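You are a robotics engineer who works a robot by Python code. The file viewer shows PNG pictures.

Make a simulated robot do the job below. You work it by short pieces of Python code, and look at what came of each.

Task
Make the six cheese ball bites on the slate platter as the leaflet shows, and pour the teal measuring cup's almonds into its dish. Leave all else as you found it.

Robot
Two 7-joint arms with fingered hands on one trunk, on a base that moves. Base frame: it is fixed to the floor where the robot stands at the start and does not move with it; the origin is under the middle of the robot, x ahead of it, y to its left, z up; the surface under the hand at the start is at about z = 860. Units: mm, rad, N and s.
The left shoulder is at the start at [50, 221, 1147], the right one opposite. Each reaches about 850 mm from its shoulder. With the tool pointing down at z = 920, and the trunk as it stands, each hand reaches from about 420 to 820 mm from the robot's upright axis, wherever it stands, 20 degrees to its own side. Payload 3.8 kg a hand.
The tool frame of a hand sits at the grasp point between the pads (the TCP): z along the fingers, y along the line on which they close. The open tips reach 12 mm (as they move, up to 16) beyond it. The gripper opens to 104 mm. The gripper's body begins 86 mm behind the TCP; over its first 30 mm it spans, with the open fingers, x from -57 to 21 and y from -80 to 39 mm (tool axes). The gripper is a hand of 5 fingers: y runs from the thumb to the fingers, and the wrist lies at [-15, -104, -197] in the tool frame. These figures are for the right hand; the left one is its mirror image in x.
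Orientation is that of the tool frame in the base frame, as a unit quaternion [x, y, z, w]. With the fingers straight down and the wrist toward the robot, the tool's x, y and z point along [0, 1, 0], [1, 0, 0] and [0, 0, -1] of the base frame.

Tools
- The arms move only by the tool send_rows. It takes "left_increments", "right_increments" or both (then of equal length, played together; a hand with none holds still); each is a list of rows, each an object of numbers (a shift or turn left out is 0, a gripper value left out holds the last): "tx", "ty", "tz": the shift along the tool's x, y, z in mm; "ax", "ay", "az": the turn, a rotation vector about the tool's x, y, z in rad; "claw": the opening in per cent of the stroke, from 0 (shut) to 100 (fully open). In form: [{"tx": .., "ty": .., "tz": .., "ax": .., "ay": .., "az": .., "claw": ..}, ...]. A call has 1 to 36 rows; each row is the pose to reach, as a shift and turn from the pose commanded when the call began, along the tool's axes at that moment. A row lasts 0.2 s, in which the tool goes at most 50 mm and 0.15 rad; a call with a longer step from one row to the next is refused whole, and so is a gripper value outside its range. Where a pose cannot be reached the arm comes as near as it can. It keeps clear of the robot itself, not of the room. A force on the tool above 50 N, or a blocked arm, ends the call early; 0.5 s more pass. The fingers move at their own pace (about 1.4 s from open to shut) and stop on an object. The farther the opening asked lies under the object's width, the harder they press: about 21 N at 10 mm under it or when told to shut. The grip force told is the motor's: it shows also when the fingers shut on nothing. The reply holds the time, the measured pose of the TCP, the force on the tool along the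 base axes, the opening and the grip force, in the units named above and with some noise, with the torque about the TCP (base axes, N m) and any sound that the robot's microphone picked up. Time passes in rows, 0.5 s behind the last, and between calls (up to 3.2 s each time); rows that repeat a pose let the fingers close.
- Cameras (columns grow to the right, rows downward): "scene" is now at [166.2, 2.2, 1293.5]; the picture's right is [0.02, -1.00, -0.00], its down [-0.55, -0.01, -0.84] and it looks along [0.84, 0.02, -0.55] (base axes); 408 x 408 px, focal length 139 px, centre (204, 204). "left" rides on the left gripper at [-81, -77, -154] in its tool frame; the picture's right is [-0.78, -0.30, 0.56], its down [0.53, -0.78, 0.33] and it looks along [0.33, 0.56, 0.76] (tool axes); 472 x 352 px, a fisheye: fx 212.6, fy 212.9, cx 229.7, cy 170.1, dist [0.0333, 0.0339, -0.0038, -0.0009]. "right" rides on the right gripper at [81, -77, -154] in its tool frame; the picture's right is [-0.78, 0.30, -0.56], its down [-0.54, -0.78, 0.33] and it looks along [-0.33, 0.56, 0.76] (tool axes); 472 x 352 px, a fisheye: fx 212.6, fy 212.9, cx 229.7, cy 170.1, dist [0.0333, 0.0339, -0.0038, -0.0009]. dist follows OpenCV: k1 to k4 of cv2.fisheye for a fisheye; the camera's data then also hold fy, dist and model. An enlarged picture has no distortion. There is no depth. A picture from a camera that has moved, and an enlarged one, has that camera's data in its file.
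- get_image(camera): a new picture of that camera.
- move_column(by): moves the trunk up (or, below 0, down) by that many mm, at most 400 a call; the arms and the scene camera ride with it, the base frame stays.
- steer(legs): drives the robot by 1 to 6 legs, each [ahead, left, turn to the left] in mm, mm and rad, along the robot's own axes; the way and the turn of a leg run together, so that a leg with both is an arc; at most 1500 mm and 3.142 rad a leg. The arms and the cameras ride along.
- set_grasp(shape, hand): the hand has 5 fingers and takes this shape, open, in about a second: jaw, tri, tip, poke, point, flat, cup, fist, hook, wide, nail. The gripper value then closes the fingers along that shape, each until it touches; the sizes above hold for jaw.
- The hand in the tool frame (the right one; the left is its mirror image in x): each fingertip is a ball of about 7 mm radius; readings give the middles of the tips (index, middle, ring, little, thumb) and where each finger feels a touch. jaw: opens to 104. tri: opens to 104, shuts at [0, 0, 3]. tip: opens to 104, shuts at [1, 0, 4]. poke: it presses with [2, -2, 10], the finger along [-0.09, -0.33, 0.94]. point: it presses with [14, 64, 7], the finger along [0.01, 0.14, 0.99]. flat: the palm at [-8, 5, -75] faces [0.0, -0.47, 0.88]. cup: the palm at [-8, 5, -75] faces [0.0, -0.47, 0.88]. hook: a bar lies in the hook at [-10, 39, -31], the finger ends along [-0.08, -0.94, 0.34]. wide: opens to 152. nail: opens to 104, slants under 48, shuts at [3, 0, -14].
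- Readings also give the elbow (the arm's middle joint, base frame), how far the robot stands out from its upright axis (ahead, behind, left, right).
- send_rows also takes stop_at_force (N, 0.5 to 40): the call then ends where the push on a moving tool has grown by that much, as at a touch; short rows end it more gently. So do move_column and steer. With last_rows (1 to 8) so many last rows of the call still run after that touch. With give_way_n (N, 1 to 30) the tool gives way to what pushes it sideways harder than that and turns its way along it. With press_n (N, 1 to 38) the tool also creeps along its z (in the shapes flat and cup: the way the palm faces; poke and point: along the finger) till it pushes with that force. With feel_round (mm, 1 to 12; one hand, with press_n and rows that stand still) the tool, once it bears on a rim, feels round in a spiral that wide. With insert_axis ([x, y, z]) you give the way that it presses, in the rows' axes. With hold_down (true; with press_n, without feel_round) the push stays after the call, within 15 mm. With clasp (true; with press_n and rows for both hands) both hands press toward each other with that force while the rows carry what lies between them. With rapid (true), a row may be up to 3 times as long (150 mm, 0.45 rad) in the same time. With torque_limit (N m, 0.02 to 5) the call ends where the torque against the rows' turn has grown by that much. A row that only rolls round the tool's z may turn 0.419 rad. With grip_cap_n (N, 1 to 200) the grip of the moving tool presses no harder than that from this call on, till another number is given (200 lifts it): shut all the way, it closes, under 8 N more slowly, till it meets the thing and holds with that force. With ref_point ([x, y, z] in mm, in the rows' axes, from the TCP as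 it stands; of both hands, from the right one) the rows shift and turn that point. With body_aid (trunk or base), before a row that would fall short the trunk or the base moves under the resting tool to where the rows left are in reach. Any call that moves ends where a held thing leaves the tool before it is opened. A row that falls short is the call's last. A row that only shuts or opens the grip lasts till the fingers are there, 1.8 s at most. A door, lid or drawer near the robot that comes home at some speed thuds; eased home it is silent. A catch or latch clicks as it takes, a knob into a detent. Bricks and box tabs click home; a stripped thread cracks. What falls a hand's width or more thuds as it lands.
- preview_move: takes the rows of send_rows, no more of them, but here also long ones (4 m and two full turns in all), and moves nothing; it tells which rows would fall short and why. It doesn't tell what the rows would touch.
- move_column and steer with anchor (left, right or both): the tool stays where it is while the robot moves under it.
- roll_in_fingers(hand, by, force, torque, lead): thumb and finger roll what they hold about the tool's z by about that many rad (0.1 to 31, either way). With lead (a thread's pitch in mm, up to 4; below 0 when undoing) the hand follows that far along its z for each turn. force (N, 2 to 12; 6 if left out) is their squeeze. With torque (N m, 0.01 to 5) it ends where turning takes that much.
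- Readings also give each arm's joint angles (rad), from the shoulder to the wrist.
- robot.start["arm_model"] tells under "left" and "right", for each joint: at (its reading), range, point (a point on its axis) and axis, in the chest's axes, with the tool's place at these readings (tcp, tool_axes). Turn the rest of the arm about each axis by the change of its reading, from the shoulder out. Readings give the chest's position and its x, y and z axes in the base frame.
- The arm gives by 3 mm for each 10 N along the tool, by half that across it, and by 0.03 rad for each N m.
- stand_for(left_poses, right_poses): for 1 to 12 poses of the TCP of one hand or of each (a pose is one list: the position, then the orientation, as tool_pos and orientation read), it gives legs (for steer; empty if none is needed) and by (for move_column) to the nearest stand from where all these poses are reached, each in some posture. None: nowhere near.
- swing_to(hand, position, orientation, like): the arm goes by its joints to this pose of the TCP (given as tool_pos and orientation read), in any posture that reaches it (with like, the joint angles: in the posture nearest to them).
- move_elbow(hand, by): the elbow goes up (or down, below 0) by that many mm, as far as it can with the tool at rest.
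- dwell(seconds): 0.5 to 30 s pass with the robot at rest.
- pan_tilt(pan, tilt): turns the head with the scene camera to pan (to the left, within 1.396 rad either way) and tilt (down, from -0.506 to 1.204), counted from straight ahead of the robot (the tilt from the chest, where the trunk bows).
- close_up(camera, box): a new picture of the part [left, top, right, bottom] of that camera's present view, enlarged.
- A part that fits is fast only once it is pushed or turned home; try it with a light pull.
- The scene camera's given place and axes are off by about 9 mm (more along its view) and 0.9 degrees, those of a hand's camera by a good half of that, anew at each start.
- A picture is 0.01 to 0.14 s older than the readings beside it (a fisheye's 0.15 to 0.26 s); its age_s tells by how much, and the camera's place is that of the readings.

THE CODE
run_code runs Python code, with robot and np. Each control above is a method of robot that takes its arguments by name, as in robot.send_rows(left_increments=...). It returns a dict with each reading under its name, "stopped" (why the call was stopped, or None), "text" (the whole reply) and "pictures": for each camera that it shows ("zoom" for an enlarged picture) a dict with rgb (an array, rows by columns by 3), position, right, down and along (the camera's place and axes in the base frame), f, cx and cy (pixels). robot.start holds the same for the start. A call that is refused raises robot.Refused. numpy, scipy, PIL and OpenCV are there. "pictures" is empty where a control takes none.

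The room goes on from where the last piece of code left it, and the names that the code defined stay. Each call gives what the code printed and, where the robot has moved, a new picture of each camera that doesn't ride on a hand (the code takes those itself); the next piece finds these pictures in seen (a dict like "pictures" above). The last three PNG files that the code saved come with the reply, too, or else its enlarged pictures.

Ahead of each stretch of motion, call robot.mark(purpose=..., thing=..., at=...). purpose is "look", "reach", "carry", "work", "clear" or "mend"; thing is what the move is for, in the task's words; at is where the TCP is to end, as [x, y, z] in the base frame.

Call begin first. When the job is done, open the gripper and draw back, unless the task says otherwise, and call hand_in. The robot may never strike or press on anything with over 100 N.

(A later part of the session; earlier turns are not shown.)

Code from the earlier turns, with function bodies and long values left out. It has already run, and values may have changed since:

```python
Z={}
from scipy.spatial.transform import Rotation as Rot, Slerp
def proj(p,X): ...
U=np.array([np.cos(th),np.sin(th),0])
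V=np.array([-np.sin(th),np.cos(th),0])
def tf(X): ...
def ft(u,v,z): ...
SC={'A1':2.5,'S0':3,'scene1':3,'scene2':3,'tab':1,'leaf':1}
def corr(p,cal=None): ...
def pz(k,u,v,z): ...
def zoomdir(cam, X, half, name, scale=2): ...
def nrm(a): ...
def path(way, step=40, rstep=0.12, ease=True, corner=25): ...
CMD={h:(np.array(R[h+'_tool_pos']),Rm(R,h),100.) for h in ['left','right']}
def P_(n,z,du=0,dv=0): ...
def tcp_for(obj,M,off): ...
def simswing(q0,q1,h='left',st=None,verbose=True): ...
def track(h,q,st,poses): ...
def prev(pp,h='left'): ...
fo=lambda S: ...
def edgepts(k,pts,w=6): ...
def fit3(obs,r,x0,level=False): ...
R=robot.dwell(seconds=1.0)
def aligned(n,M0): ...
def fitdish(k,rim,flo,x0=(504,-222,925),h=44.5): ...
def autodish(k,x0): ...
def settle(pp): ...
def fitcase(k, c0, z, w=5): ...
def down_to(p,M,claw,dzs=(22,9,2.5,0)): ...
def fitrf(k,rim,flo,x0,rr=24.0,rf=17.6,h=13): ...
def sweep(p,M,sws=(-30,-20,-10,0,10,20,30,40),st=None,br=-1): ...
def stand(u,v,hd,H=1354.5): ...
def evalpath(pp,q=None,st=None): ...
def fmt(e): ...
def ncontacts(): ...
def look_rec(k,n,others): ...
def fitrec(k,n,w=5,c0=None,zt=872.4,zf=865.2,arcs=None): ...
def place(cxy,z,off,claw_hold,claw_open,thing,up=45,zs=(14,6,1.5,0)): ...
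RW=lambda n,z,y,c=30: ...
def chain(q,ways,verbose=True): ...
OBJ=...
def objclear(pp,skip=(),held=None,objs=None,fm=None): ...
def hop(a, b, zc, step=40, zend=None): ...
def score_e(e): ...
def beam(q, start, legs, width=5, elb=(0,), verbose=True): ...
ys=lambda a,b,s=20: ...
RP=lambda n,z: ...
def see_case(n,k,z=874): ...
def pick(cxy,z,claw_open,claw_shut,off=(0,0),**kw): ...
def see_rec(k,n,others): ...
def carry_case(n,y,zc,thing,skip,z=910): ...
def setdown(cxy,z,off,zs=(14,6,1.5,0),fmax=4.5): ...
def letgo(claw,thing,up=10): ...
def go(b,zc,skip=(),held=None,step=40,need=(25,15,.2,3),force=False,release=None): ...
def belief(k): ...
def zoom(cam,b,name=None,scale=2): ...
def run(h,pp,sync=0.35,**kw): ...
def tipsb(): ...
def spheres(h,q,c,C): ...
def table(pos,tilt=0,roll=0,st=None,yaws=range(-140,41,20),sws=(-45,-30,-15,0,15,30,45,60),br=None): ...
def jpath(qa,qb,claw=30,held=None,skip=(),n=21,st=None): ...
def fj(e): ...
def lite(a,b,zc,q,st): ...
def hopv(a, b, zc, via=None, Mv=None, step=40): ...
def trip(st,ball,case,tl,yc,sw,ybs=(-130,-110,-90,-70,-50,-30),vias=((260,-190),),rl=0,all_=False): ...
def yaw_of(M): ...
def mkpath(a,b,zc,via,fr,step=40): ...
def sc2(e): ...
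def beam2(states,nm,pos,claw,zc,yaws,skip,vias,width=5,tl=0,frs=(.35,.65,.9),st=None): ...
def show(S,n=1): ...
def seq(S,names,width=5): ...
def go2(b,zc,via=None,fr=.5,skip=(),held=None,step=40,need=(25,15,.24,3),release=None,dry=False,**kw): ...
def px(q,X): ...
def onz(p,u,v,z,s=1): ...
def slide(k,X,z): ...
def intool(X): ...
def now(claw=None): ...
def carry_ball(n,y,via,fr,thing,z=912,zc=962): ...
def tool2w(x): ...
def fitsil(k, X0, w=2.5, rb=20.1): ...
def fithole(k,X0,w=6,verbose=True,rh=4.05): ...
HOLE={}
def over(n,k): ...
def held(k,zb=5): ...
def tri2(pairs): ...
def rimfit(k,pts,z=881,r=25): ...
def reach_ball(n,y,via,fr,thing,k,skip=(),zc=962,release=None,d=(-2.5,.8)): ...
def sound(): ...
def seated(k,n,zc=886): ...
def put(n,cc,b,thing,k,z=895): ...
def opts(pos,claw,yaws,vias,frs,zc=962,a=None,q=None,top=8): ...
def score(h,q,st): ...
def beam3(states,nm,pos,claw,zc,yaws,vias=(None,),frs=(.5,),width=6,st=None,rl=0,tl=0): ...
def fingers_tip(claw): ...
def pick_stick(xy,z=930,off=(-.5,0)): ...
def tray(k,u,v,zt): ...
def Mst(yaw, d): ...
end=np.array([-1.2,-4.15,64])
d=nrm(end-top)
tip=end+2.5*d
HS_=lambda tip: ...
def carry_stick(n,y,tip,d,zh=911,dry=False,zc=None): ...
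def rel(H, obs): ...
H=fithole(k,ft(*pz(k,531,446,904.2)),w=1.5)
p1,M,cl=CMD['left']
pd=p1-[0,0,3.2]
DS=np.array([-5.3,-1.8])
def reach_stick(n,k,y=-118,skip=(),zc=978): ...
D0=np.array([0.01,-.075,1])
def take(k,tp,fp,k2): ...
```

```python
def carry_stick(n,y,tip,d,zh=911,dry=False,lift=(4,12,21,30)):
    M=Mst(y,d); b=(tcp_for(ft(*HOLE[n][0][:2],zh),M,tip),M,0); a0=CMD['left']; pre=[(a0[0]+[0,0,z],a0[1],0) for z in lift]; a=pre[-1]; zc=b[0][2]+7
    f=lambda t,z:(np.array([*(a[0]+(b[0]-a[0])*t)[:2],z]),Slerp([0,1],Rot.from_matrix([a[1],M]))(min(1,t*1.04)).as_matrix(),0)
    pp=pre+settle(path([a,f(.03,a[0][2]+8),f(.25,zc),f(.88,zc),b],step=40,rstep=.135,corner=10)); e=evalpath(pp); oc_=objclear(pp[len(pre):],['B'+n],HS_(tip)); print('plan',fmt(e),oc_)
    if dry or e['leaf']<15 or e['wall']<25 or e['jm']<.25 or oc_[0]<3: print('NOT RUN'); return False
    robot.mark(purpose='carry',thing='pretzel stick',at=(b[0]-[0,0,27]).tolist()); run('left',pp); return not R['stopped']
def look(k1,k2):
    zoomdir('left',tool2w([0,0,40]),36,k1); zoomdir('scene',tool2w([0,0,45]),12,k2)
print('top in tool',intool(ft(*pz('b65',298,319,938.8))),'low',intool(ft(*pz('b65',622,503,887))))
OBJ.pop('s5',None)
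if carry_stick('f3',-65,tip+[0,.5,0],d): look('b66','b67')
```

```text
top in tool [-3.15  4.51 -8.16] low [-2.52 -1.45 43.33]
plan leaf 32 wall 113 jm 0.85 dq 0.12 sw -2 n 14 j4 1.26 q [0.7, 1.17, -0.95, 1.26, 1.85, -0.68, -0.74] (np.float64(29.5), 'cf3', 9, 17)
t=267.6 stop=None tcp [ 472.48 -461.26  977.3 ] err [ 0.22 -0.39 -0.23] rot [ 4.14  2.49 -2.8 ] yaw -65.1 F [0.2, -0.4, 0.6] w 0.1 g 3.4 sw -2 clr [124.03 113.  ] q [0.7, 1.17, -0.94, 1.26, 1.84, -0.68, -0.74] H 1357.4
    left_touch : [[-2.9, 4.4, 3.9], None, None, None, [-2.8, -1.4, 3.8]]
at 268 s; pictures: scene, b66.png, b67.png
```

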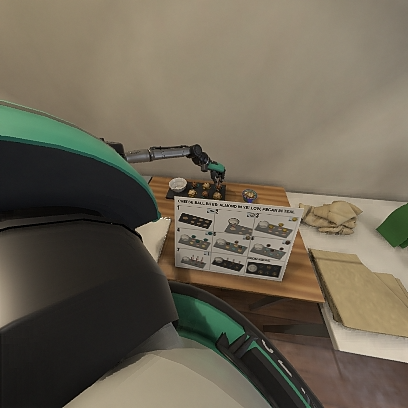

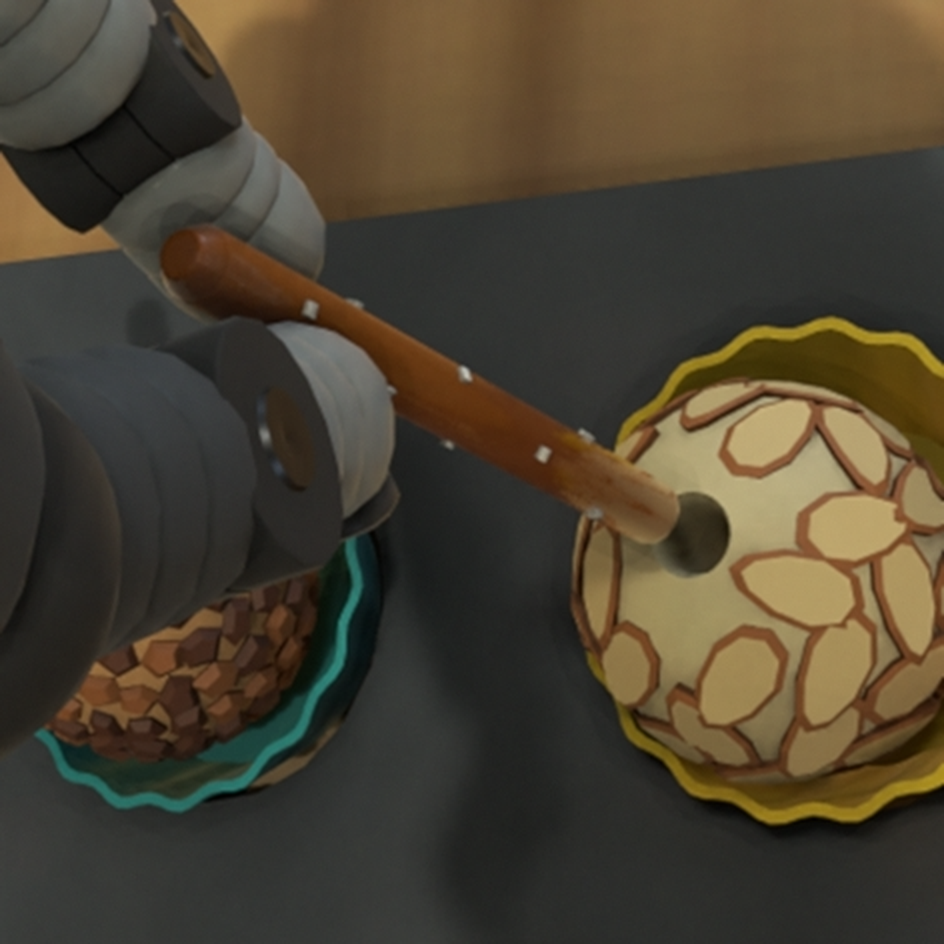

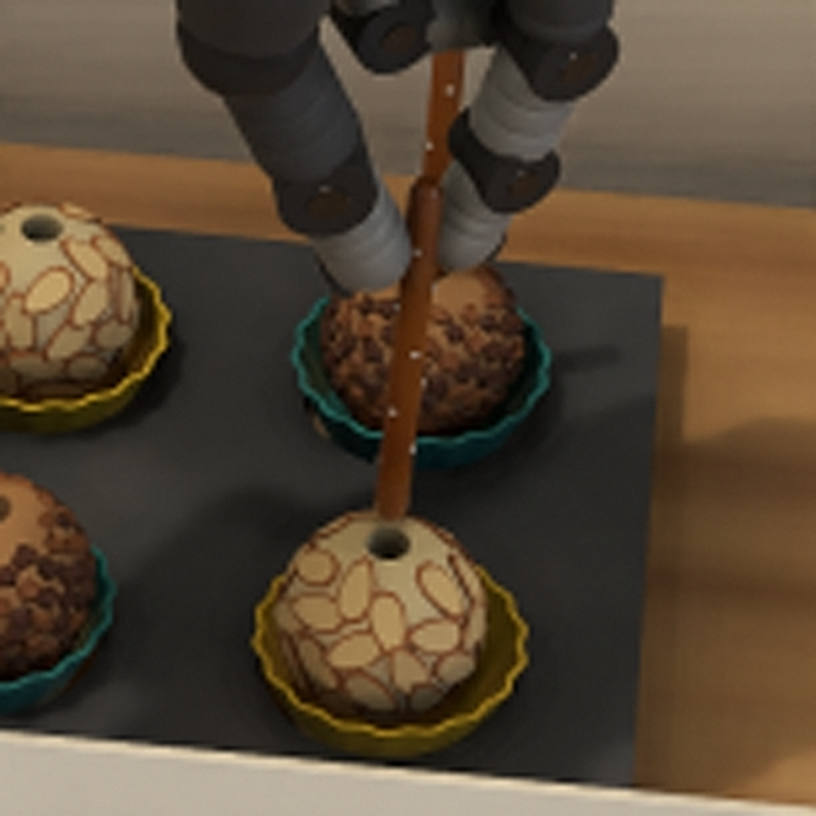

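```python
def offs(k1,k2,h1,e1,t1,h2,e2,t2):
    H=ft(*pz(k1,*h1,904.2)); one=pz(k1,*e1,tool2w(end)[2])-tf(H)
    e_,r_=rel(H,[(k1,h1,e1,1),(k2,h2,e2,.6)]); t_,r2=rel(H,[(k1,h1,t1,1),(k2,h2,t2,.6)]); print('hole',tf(H),'one view',one,'two views',e_,round(r_,2),'lean',np.degrees((t_-e_)[:2]/72),'len',(t_-e_)[2].round(1),round(r2,2)); return H,(e_*.6+one*.4)
def insert(e_,H):
    p0,M,cl=CMD['left']; s=-e_[0]*U-e_[1]*V; g=e_[2]-2.5; robot.mark(purpose='work',thing='pretzel stick',at=(p0+s-[0,0,g+20]).tolist())
    ds=[g*.35,g*.75,g+1.5,g+5,g+9,g+13,g+16,g+18.5,g+21,g+23.5,g+26,g+28]
    run('left',[(p0+s*(.9 if i==0 else 1)-[0,0,d_],M,0) for i,d_ in enumerate(ds)],sync=0,stop_at_force=2.6)
    dep=p0[2]-R['left_tool_pos'][2]-g; print('depth',dep); return 'snap' in R['text'],dep
H,e_=offs('b66','b67',(691,534),(648,513),(183,257),(389,543),(392,507),(427,185))
print(insert(e_,H)); zoomdir('left',H+[0,0,22],40,'b68'); zoomdir('scene',H+[0,0,15],12,'b69')
```

```text
hole [ 469.29 -464.91  904.2 ] one view [-0.02  0.26  9.17] two views [0.26 0.11 8.63] 0.02 lean [ 1.19 -0.6 ] len 72.5 0.13
t=270.2 stop=stopped in row 11 (left hand): the force on the tool changed by as much as was asked; the commanded pose now lies on the row's line, as far along as the tool got tcp [ 471.37 -459.97  950.  ] err [0. 0. 0.] rot [0. 0. 0.] yaw -65.1 F [0.6, 0.1, 0.9] w 0.1 g 3.5 sw -3 clr [112.07 113.27] q [0.66, 1.11, -0.93, 1.19, 1.85, -0.66, -0.8] H 1357.4
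    left_touch : [[-3.6, 4.1, 3.9], None, None, None, [-3.1, -1.4, 4.4]]
    heard : snap
   > heard: snap
   > stopped in row 11 (left hand): the force on the tool changed by as much as was asked; the commanded pose now lies on the row's line, as far along as the tool got
depth 21.100746227377606
(True, np.float64(21.100746227377606))
at 270 s; pictures: scene, b68.png, b69.png
```

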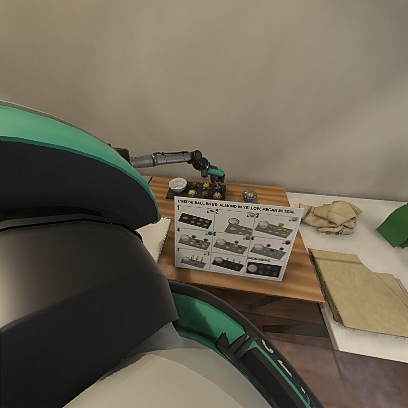

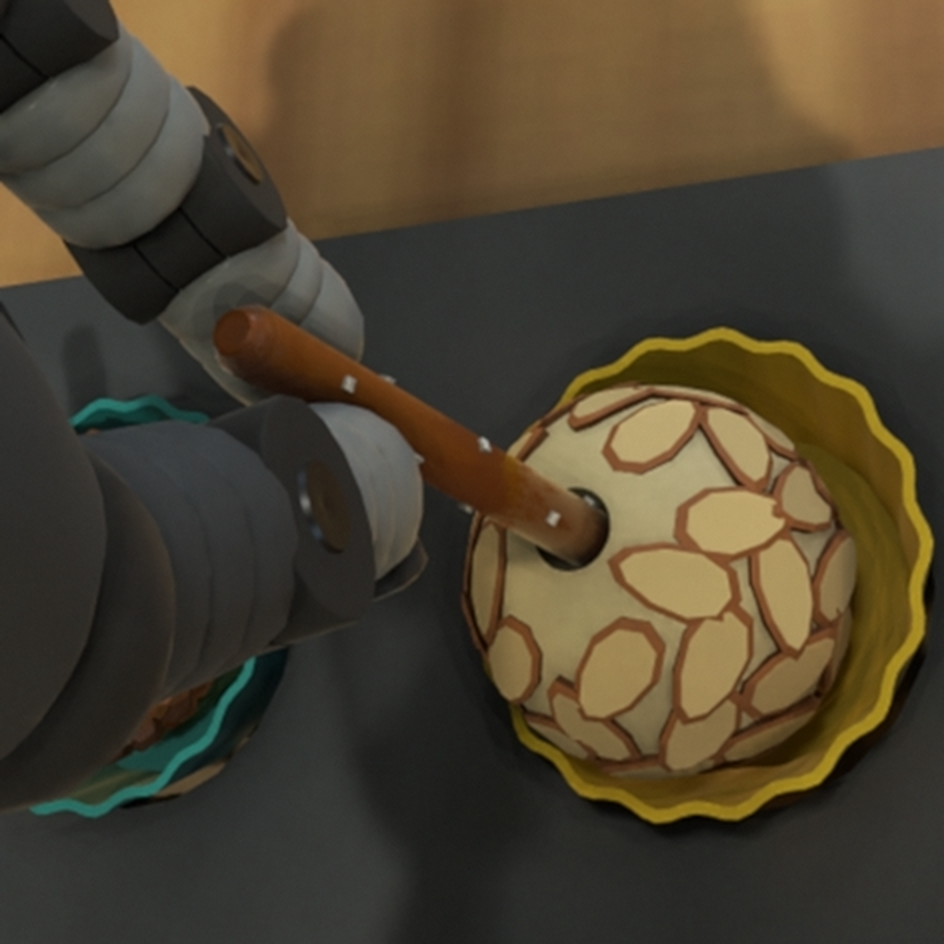

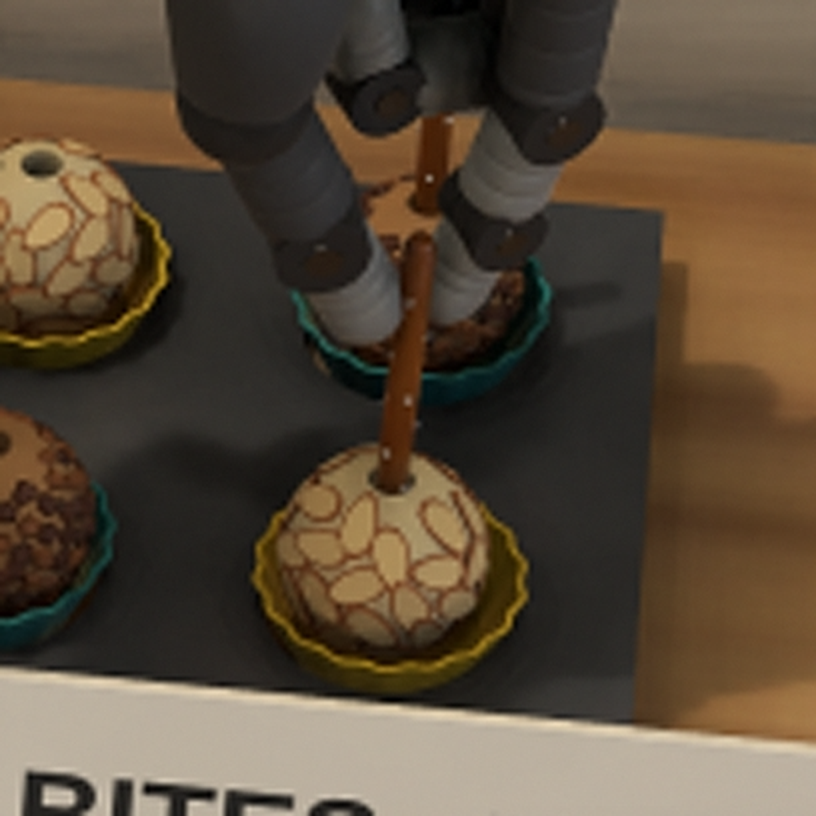

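```python
from PIL import Image
def pair(k1,k2,name,half=200):
    a,b_=Z[k1]['rgb'],Z[k2]['rgb']; im=np.concatenate([a,b_],1); Image.fromarray(im).resize((int(im.shape[1]*1.2),int(im.shape[0]*1.2)),Image.LANCZOS).save(name+'.png')
def qzoom(cam,X,half,k):
    p=robot.get_image(camera=cam)['pictures'][cam]; p['cam']=cam; uv=proj(corr(p),np.array(X,float)); z=robot.close_up(camera=cam,box=[float(uv[0]-half),float(uv[1]-half),float(uv[0]+half),float(uv[1]+half)])['pictures']['zoom']; z['cam']=cam; Z[k]=z; SC[k]=2; return z
def pull(H,name,up=4):
    qzoom('scene',H+[0,0,8],10,'t1'); p0,M,cl=CMD['left']; run('left',[(p0+[0,0,up*.55],M,0),(p0+[0,0,up],M,0)],sync=0); qzoom('scene',H+[0,0,8],10,'t2'); pair('t1','t2',name)
pull(H,'b70')
```

```text
t=271.0 stop=None tcp [ 472.06 -460.67  955.  ] err [ 0.7 -0.7  1. ] rot [-1.06 -2.62  0.07] yaw -65.1 F [0.2, -0.3, -0.7] w 0.7 g 3.4 sw -3 clr [114.48 113.1 ] q [0.67, 1.12, -0.93, 1.21, 1.85, -0.66, -0.8] H 1357.4
    left_touch : [[-3.8, 3.0, 4.0], None, None, None, [-2.1, -1.0, 4.6]]
at 271 s; pictures: scene, b70.png
```

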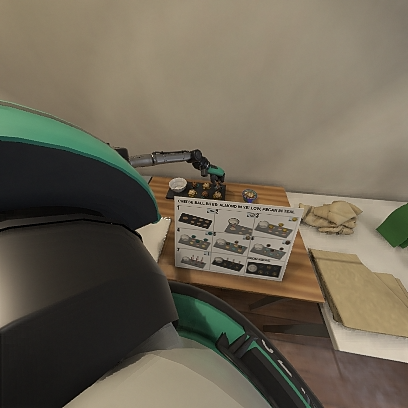

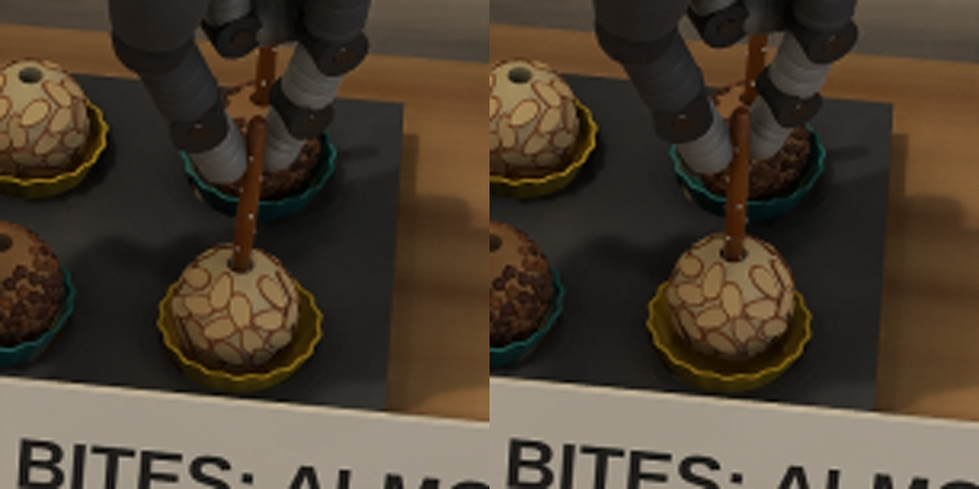

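```python
def release(n,down=3.8,shift=(0,0)):
    p1,M,cl=CMD['left']; pd=p1-[0,0,down]+shift[0]*U+shift[1]*V; robot.mark(purpose='clear',thing='pretzel stick',at=(pd+[0,0,28]).tolist())
    run('left',[(pd,M,0),(pd,M,22),(pd+[0,0,8],M,22)],sync=0); OBJ['S'+n]=(*HOLE[n][0][:2],3.5,960)
release('f3'); DS=np.array([-3.2,-1.0]); D0=np.array([0.01,-.09,1])
reach_stick('s4','b71',y=-119); zoomdir('scene',RP('f3',915)+U*30,16,'b72')
```

```text
t=273.2 stop=None tcp [ 469.62 -460.91  958.7 ] err [-1.75 -0.93  0.5 ] rot [-1.06 -2.62  0.07] yaw -65.1 F [-0.5, 0.2, 0.3] w 19.9 g 0.2 sw -3 clr [116.54 112.75] q [0.67, 1.13, -0.93, 1.22, 1.84, -0.67, -0.78] H 1357.4
plan leaf 40 wall 119 jm 0.78 dq 0.14 sw 1 n 10 j4 1.27 q [0.52, 1.23, -0.89, 1.51, 2.07, -1.07, -1.54] (np.float64(16.4), 's3', 7, 0)
t=275.6 stop=None tcp [ 306.84 -461.09  956.3 ] err [ 0.32 -1.85  0.33] rot [-1.43 -4.05  1.62] yaw -118.9 F [-0.8, 0.4, 0.7] w 19.9 g 0.1 sw 1 clr [ 39.93 229.02] q [0.52, 1.23, -0.89, 1.51, 2.08, -1.07, -1.54] H 1360.1
at 276 s; pictures: scene, b71.png, b72.png
```

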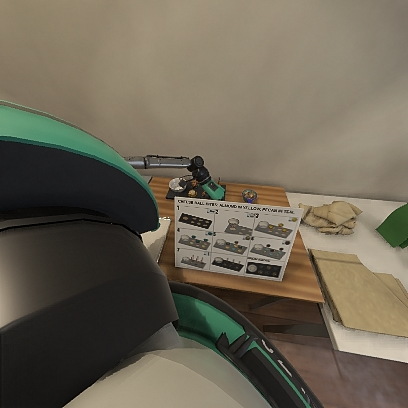

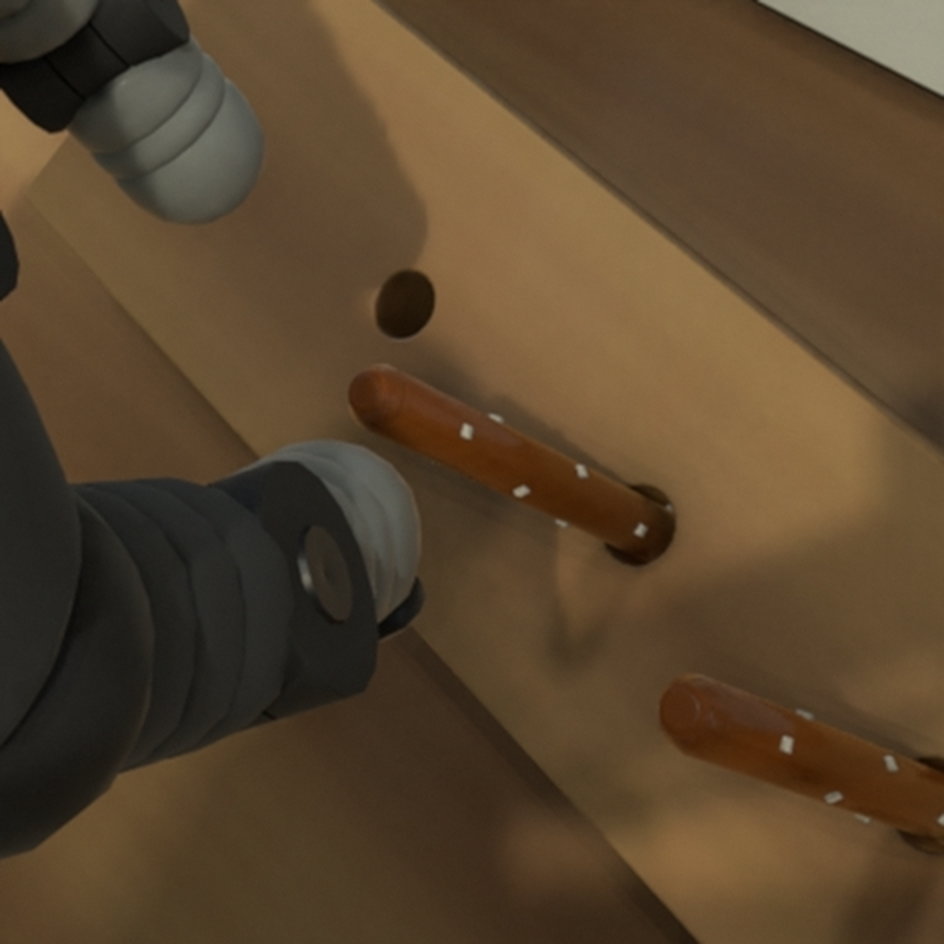

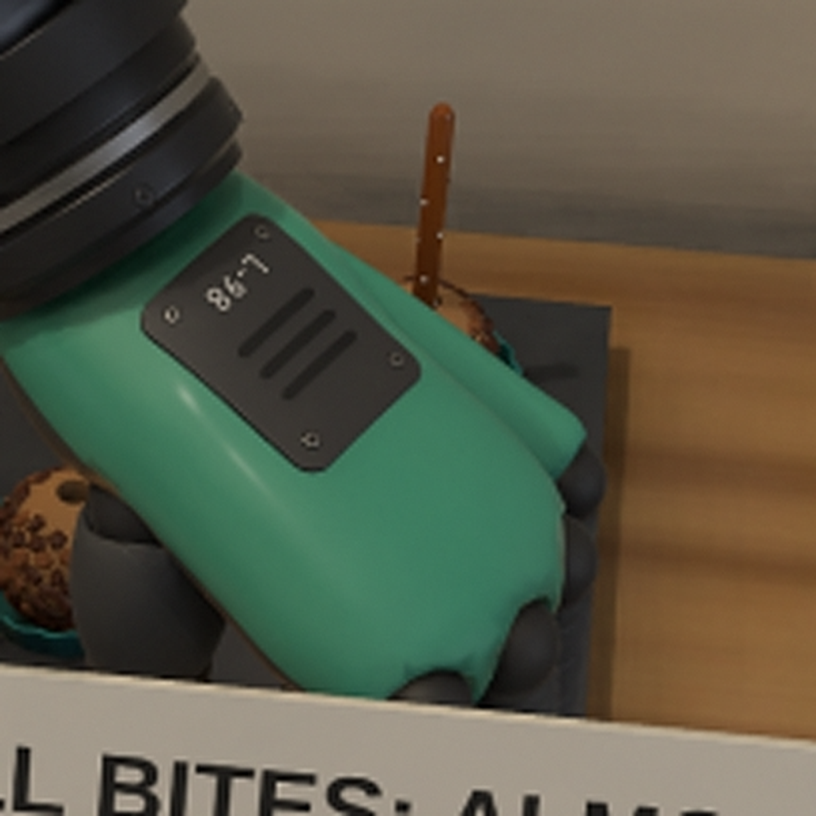

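```python
def take(n,k,tp,fp,off=(.3,1.0,4)):
    t_,f_=pz(k,*tp,939.3),pz(k,*fp,887); print('top',t_,'foot',f_); xy=t_[:2]*.7+f_[:2]*.3
    p0,M,cl=CMD['left']; pg=tcp_for(ft(xy[0],xy[1],926),M,off)
    run('left',[(pg+[0,0,d],M,cl) for d in (17,7,1.5,0)]+[(pg,M,0)]); T_=[t for t in R.get('left_touch',[]) if t]
    ok=len(T_)>=2 and not R['stopped'] and abs(np.mean([t[0] for t in T_]))<3.2
    if ok: OBJ.pop(n,None)
    return ok
if take('s4','b71',(370,396),(640,524)) and carry_stick('b2',-52,tip+[.5,.5,0],d): look('b73','b74')
```

```text
top [ 304.96 -456.42  939.3 ] foot [ 304.25 -456.71  887.  ]
t=277.6 stop=None tcp [ 303.88 -456.52  930.1 ] err [-1.29 -1.33  0.2 ] rot [-1.05 -2.88  5.21] yaw -118.7 F [0.9, -0.4, 0.8] w 0.1 g 4.8 sw 2 clr [ 34.54 232.22] q [0.49, 1.2, -0.9, 1.46, 2.07, -1.05, -1.59] H 1360.0
at 278 s; pictures: scene
```

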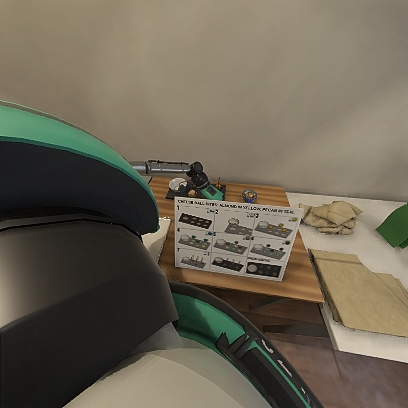

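```python
print(R['left_fingertips'],R.get('left_touch'))
zoomdir('left',tool2w([0,0,20]),40,'b75')
```

```text
[[-1.8, 5.7, 3.8], [8.3, -4.1, -48.2], [24.9, -6.8, -57.0], [37.4, -7.5, -63.8], [-0.4, -4.7, 3.0]] None
at 278 s; pictures: b75.png
```

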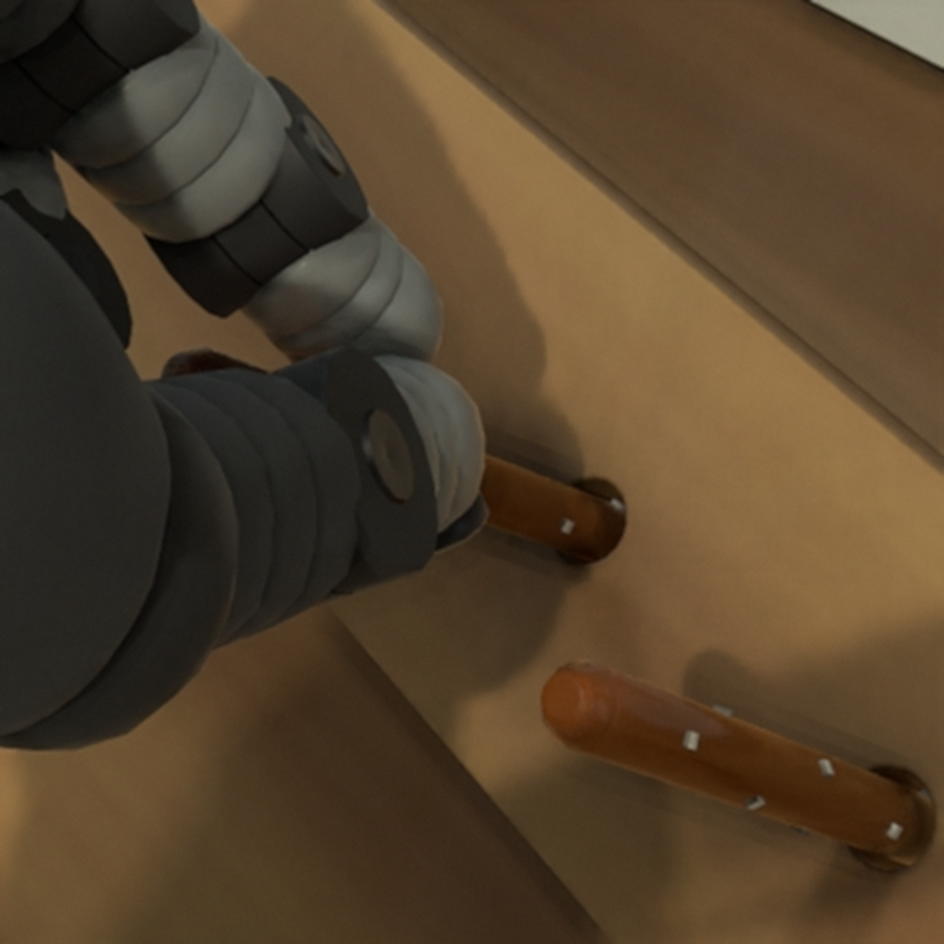

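```python
p0,M,cl=CMD['left']; robot.mark(purpose='mend',thing='pretzel stick',at=p0.tolist())
run('left',[(p0,M,22)],sync=0)
zoomdir('left',tool2w([0,0,20]),40,'b76')
```

```text
t=278.5 stop=None tcp [ 303.79 -456.49  930.1 ] err [-0.93 -0.83  0.13] rot [-0.79 -2.18  3.94] yaw -118.7 F [0.0, -0.6, 0.1] w 21.7 g 0.0 sw 2 clr [ 34.52 232.26] q [0.49, 1.2, -0.9, 1.46, 2.07, -1.05, -1.59] H 1360.0
at 279 s; pictures: scene, b76.png
```

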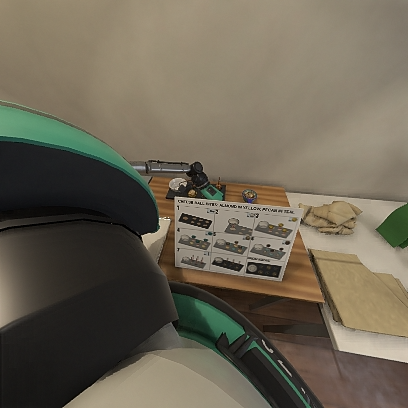

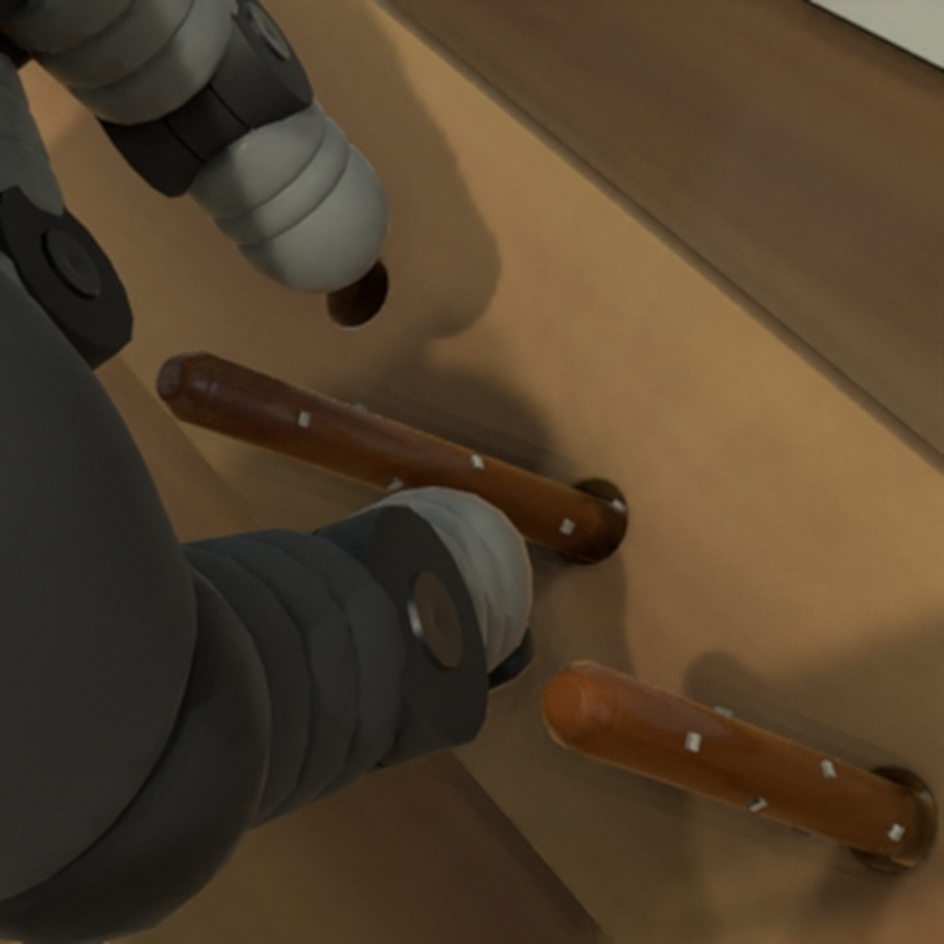

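```python
T_=ft(*pz('b76',169,377,939)); F_=ft(*pz('b76',583,525,887)); ax=nrm(F_-T_); print(tf(T_),tf(F_),'in tool',intool(T_),intool(F_),'lean',np.degrees(np.arccos(-ax[2])))
p0,M,cl=CMD['left']; c_=np.cross(M@nrm(D0),ax); M2=Rot.from_rotvec(c_/np.linalg.norm(c_)*np.arcsin(np.linalg.norm(c_))).as_matrix()@M
pg=tcp_for(T_+ax*13.2,M2,[-1.3,1,4]); Mh=Slerp([0,1],Rot.from_matrix([M,M2]))(.7).as_matrix(); print(fmt(evalpath([(pg,M2,22)])),objclear([(pg,M2,22)],['s4']))
run('left',[(p0+(pg-p0)*.7,Mh,22),(pg,M2,22),(pg,M2,22)],sync=0)
zoomdir('left',tool2w([0,0,20]),40,'b77')
```

```text
[ 311.02 -464.23  939.  ] [ 305.68 -457.63  887.  ] in tool [ 9.59  5.25 -8.67] [ 2.15 -2.62 42.89] lean 9.274947139677517
leaf 46 wall 203 jm 0.77 dq 0.19 sw -4 n 1 j4 1.30 q [0.63, 1.06, -0.95, 1.3, 1.96, -1.23, -1.45] (np.float64(12.0), 's3', 0, 1)
t=279.5 stop=None tcp [ 311.4  -464.01  929.1 ] err [-0.5  -1.5  -0.59] rot [-2.23  0.95  2.59] yaw -118.2 F [-0.1, 0.5, -0.1] w 21.8 g 0.0 sw -5 clr [ 45.74 202.95] q [0.63, 1.06, -0.95, 1.3, 1.96, -1.24, -1.45] H 1358.5
at 280 s; pictures: scene, b77.png
```

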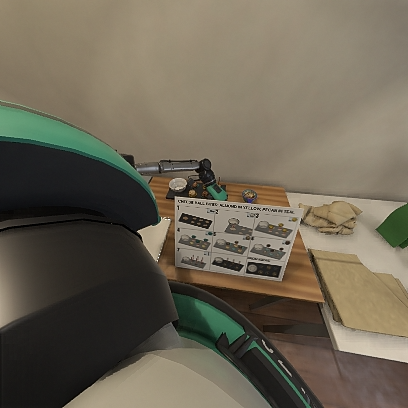

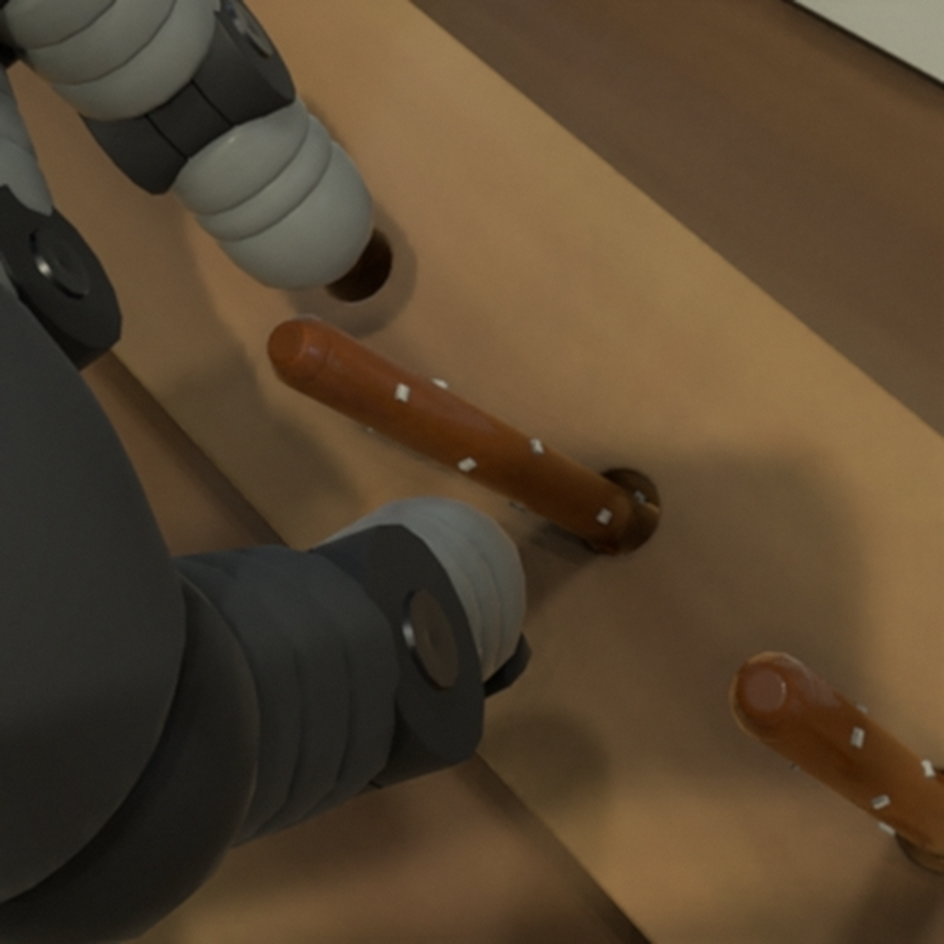

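```python
def carry_stick(n,y,tip,d,zh=911,dry=False,lift=(4,12,21,30),up=np.array([0,0,1.])):
    M=Mst(y,d); b=(tcp_for(ft(*HOLE[n][0][:2],zh),M,tip),M,0); a0=CMD['left']; pre=[(a0[0]+up*z,a0[1],0) for z in lift]; a=pre[-1]; zc=b[0][2]+7
    f=lambda t,z:(np.array([*(a[0]+(b[0]-a[0])*t)[:2],z]),Slerp([0,1],Rot.from_matrix([a[1],M]))(min(1,t*1.04)).as_matrix(),0)
    pp=pre+settle(path([a,f(.03,a[0][2]+8),f(.25,zc),f(.88,zc),b],step=40,rstep=.135,corner=10)); e=evalpath(pp); oc_=objclear(pp[len(pre):],['B'+n],HS_(tip)); print('plan',fmt(e),oc_)
    if dry or e['leaf']<15 or e['wall']<25 or e['jm']<.25 or oc_[0]<3: print('NOT RUN'); return False
    robot.mark(purpose='carry',thing='pretzel stick',at=(b[0]-[0,0,27]).tolist()); run('left',pp); return not R['stopped']
def pinch():
    p0,M,_=CMD['left']; run('left',[(p0,M,0)],sync=0); T_=[t for t in (R.get('left_touch') or []) if t]
    return len(T_)>=2 and not R['stopped'] and -3.3<np.mean([t[0] for t in T_])<1
print(intool(ft(*pz('b77',288,347,938.5))))
if pinch():
    OBJ.pop('s4',None)
    if carry_stick('b2',-52,tip,d,up=-ax): look('b78','b79')
```

```text
[-2.37  1.23 -8.51]
t=281.0 stop=None tcp [ 311.58 -464.09  928.8 ] err [-0.32 -1.57 -0.89] rot [-2.23  0.95  2.59] yaw -118.2 F [-0.3, 0.7, -0.2] w 1.4 g 0.0 sw -5 clr [ 44.21 204.71] q [0.63, 1.06, -0.95, 1.3, 1.96, -1.24, -1.45] H 1358.3
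at 281 s; pictures: scene
```

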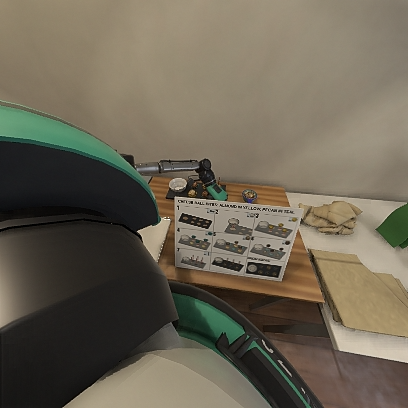

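```python
print(R['left_fingertips'],R.get('left_touch')); print([l for l in R['text'].split('\n') if not l.startswith(('right','chest','head'))])
zoomdir('left',tool2w([0,0,20]),40,'b78')
```

```text
[[-1.9, 5.1, 4.2], [8.2, -3.2, -50.9], [25.3, -6.6, -59.2], [35.9, -7.7, -64.2], [-0.8, -7.3, 2.5]] None
['time_s: 281.0', 'left_tool_pos: [818.2, -189.6, 928.8]', 'left_orientation: [0.995, -0.064, -0.081, 0.01]', 'left_wrist_force: [-0.3, 0.7, -0.2]', 'left_mean force: [-0.03, 0.17, -0.27]', 'left_torque: [0.01, -0.02, 0.0]', 'left_width: 1.4', 'left_grip_force: 0.0', 'left_shape: tip', 'left_fingertips: [[-1.9, 5.1, 4.2], [8.2, -3.2, -50.9], [25.3, -6.6, -59.2], [35.9, -7.7, -64.2], [-0.8, -7.3, 2.5]]', 'left_joint angles: [0.628, 1.063, -0.946, 1.297, 1.963, -1.239, -1.447]', 'left_elbow: [588.6, 20.0, 1237.7]', "left joints allow a turn about the tool's z of: [1.745, -4.014]", 'trunk travel left (down, up): [-427.0, 29.0]', 'robot x, y, heading: [340.3, -389.7, -0.295]', 'stands out: [608.0, 387.0, 529.0, 537.0]', 'stops so far: 4']
at 281 s; pictures: b78.png
```

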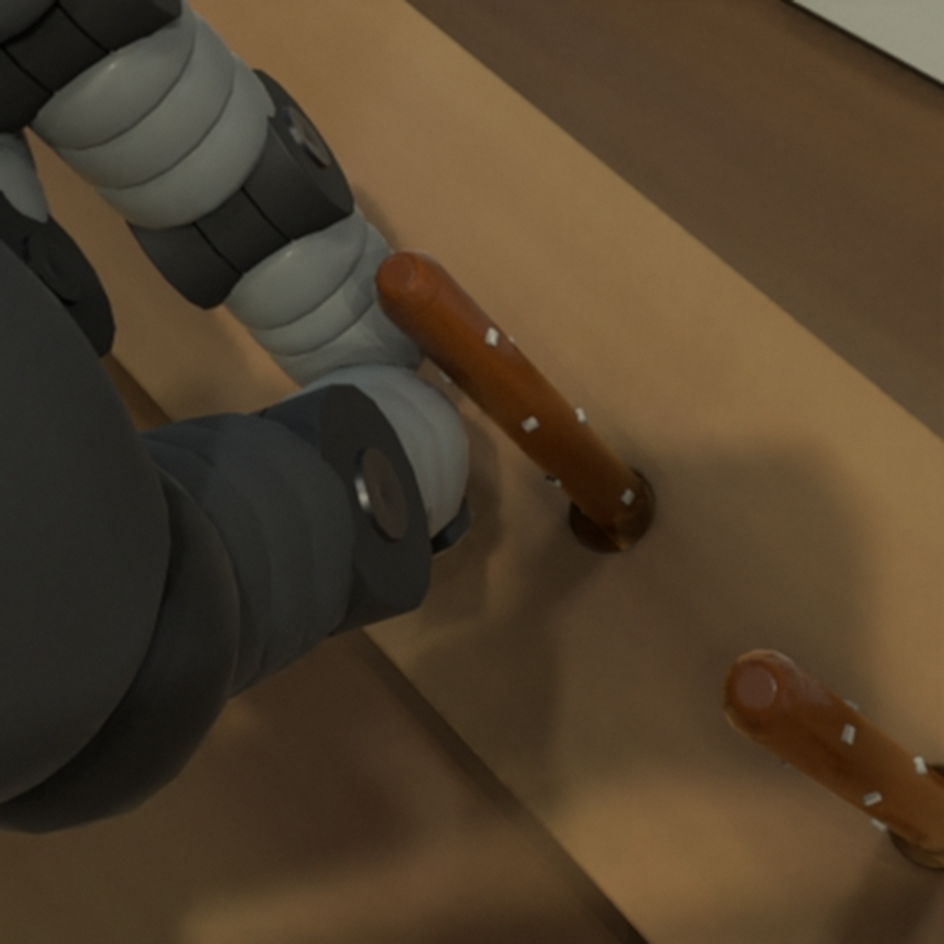

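```python
p0,M,cl=CMD['left']; run('left',[(p0,M,22)],sync=0)
zoomdir('left',tool2w([0,0,20]),40,'b79')
```

```text
t=282.0 stop=None tcp [ 311.55 -464.18  928.9 ] err [-0.35 -1.66 -0.79] rot [-2.23  0.95  2.59] yaw -118.2 F [0.7, 0.6, 0.6] w 20.4 g 0.1 sw -5 clr [ 44.11 204.82] q [0.63, 1.06, -0.95, 1.3, 1.96, -1.24, -1.45] H 1358.3
at 282 s; pictures: scene, b79.png
```

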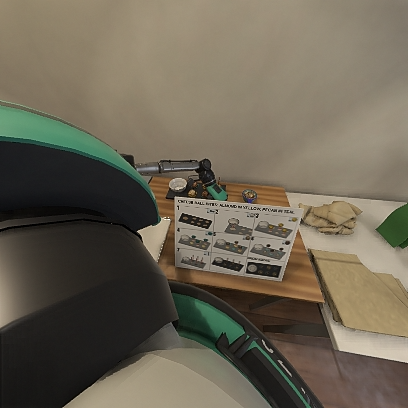

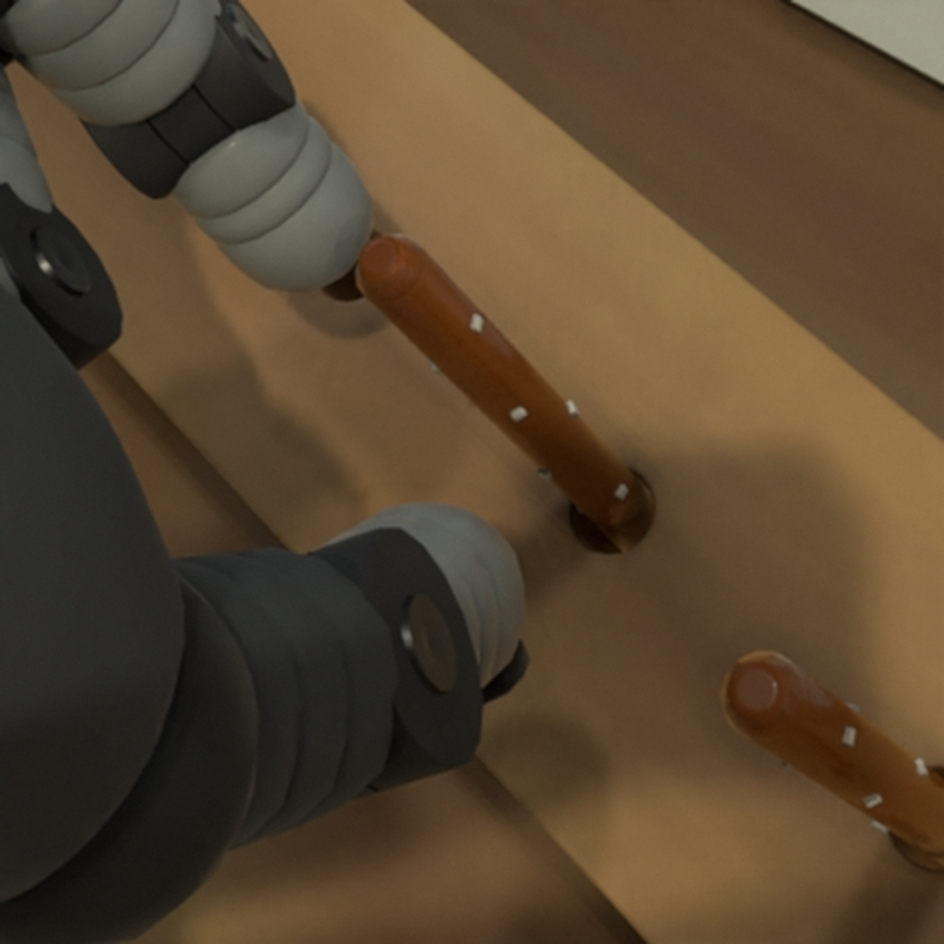

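```python
T_=ft(*pz('b79',381,262,938.7)); F_=ft(*pz('b79',612,497,887)); ax=nrm(F_-T_); print(tf(T_),tf(F_),'in tool',intool(T_),intool(F_),'lean',np.degrees(np.arccos(-ax[2])))
p0,M,cl=CMD['left']; M0=Mst(-118,D0); c_=np.cross(M0@nrm(D0),ax); M2=Rot.from_rotvec(c_/np.linalg.norm(c_)*np.arcsin(np.linalg.norm(c_))*.75).as_matrix()@M0
pg=tcp_for(T_+ax*13.2,M2,[-1.2,2.3,4]); Mh=Slerp([0,1],Rot.from_matrix([M,M2]))(.7).as_matrix(); e=evalpath([(pg,M2,22)]); print(fmt(e),objclear([(pg,M2,22)],['s4']))
if e['leaf']>10:
    run('left',[(p0+(pg-p0)*.7,Mh,22),(pg,M2,22),(pg,M2,22)],sync=0)
    zoomdir('left',tool2w([0,0,20]),40,'b80')
```

```text
[ 300.95 -460.78  938.7 ] [ 304.05 -457.32  887.  ] in tool [-11.75   3.93  -7.13] [-2.47 -2.03 43.59] lean 5.132418145240097
leaf 27 wall 239 jm 0.88 dq 0.23 sw 1 n 1 j4 1.50 q [0.5, 1.2, -0.91, 1.5, 1.98, -1.01, -1.5] (np.float64(1.5), 's3', 0, 1)
t=283.0 stop=None tcp [ 303.7  -459.78  931.4 ] err [-0.2  -1.44  1.9 ] rot [-0.86  4.64 -1.58] yaw -118.1 F [0.4, -0.2, 0.0] w 20.6 g 0.1 sw 1 clr [ 27.29 239.17] q [0.5, 1.2, -0.91, 1.52, 1.98, -1.01, -1.49] H 1357.8
at 283 s; pictures: scene, b80.png
```

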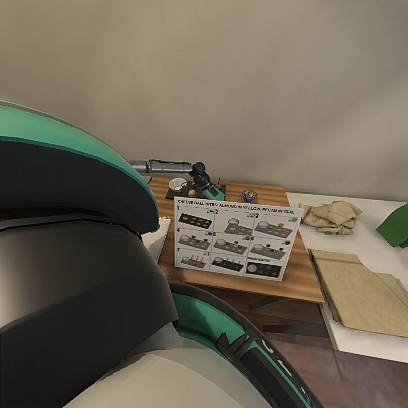

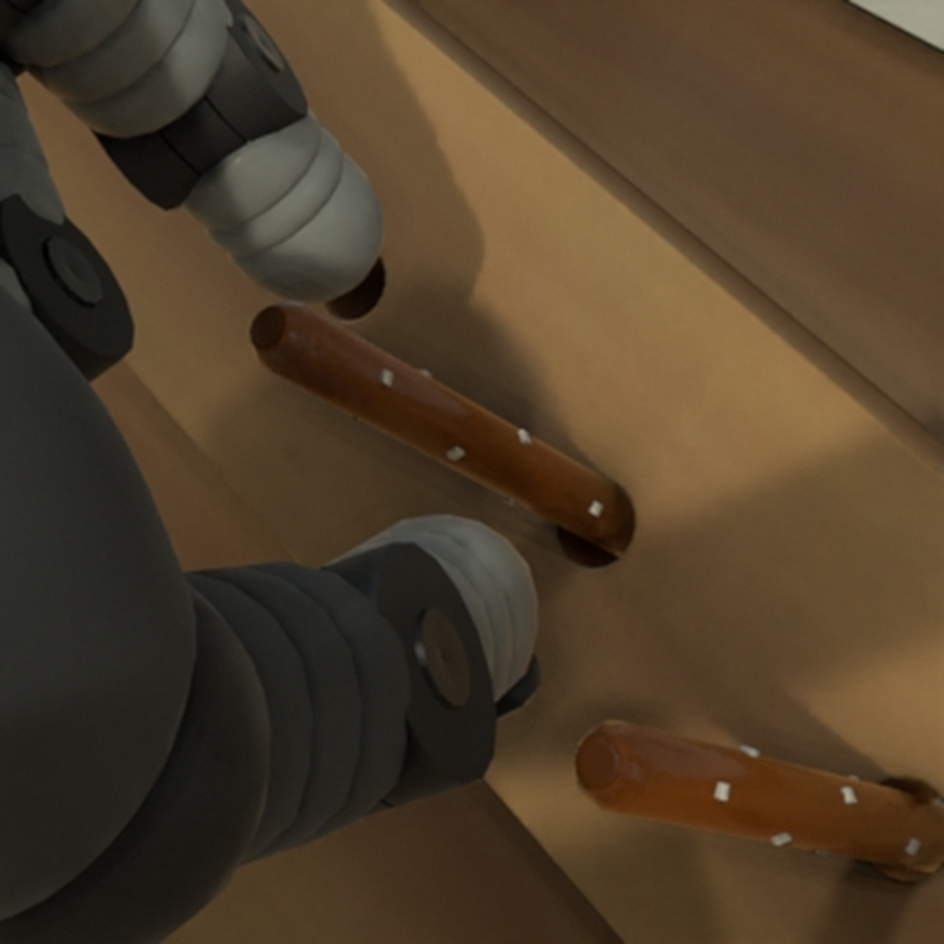

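```python
def at_pinch(k,tp,fp,ztop=939,dz=0):
    T_=intool(ft(*pz(k,*tp,ztop-dz))); F_=intool(ft(*pz(k,*fp,887-dz))); x=T_+(F_-T_)*(4-T_[2])/(F_[2]-T_[2]); return x
for dz in (0,1,2): print(dz,at_pinch('b80',(269,328),(596,515),938.7,dz))
print(R['left_fingertips'][0],R['left_fingertips'][4])
# fingertip centres as the camera sees them
for k,pi in (('b80',(311,231)),): print('index seen',[intool(ft(*pz(k,*pi,tool2w([0,18,z])[2]))).round(1) for z in (3,4,5)])
```

```text
0 [-0.71  3.12  4.  ]
1 [-0.22  3.79  4.  ]
2 [0.27 4.46 4.  ]
[-0.9, 18.2, 3.7] [0.5, -19.4, 3.7]
index seen [array([-1.4, 17.4,  3. ]), array([-0.9, 18. ,  4. ]), array([-0.4, 18.7,  5. ])]
at 283 s; pictures: none, as the robot has not moved
```

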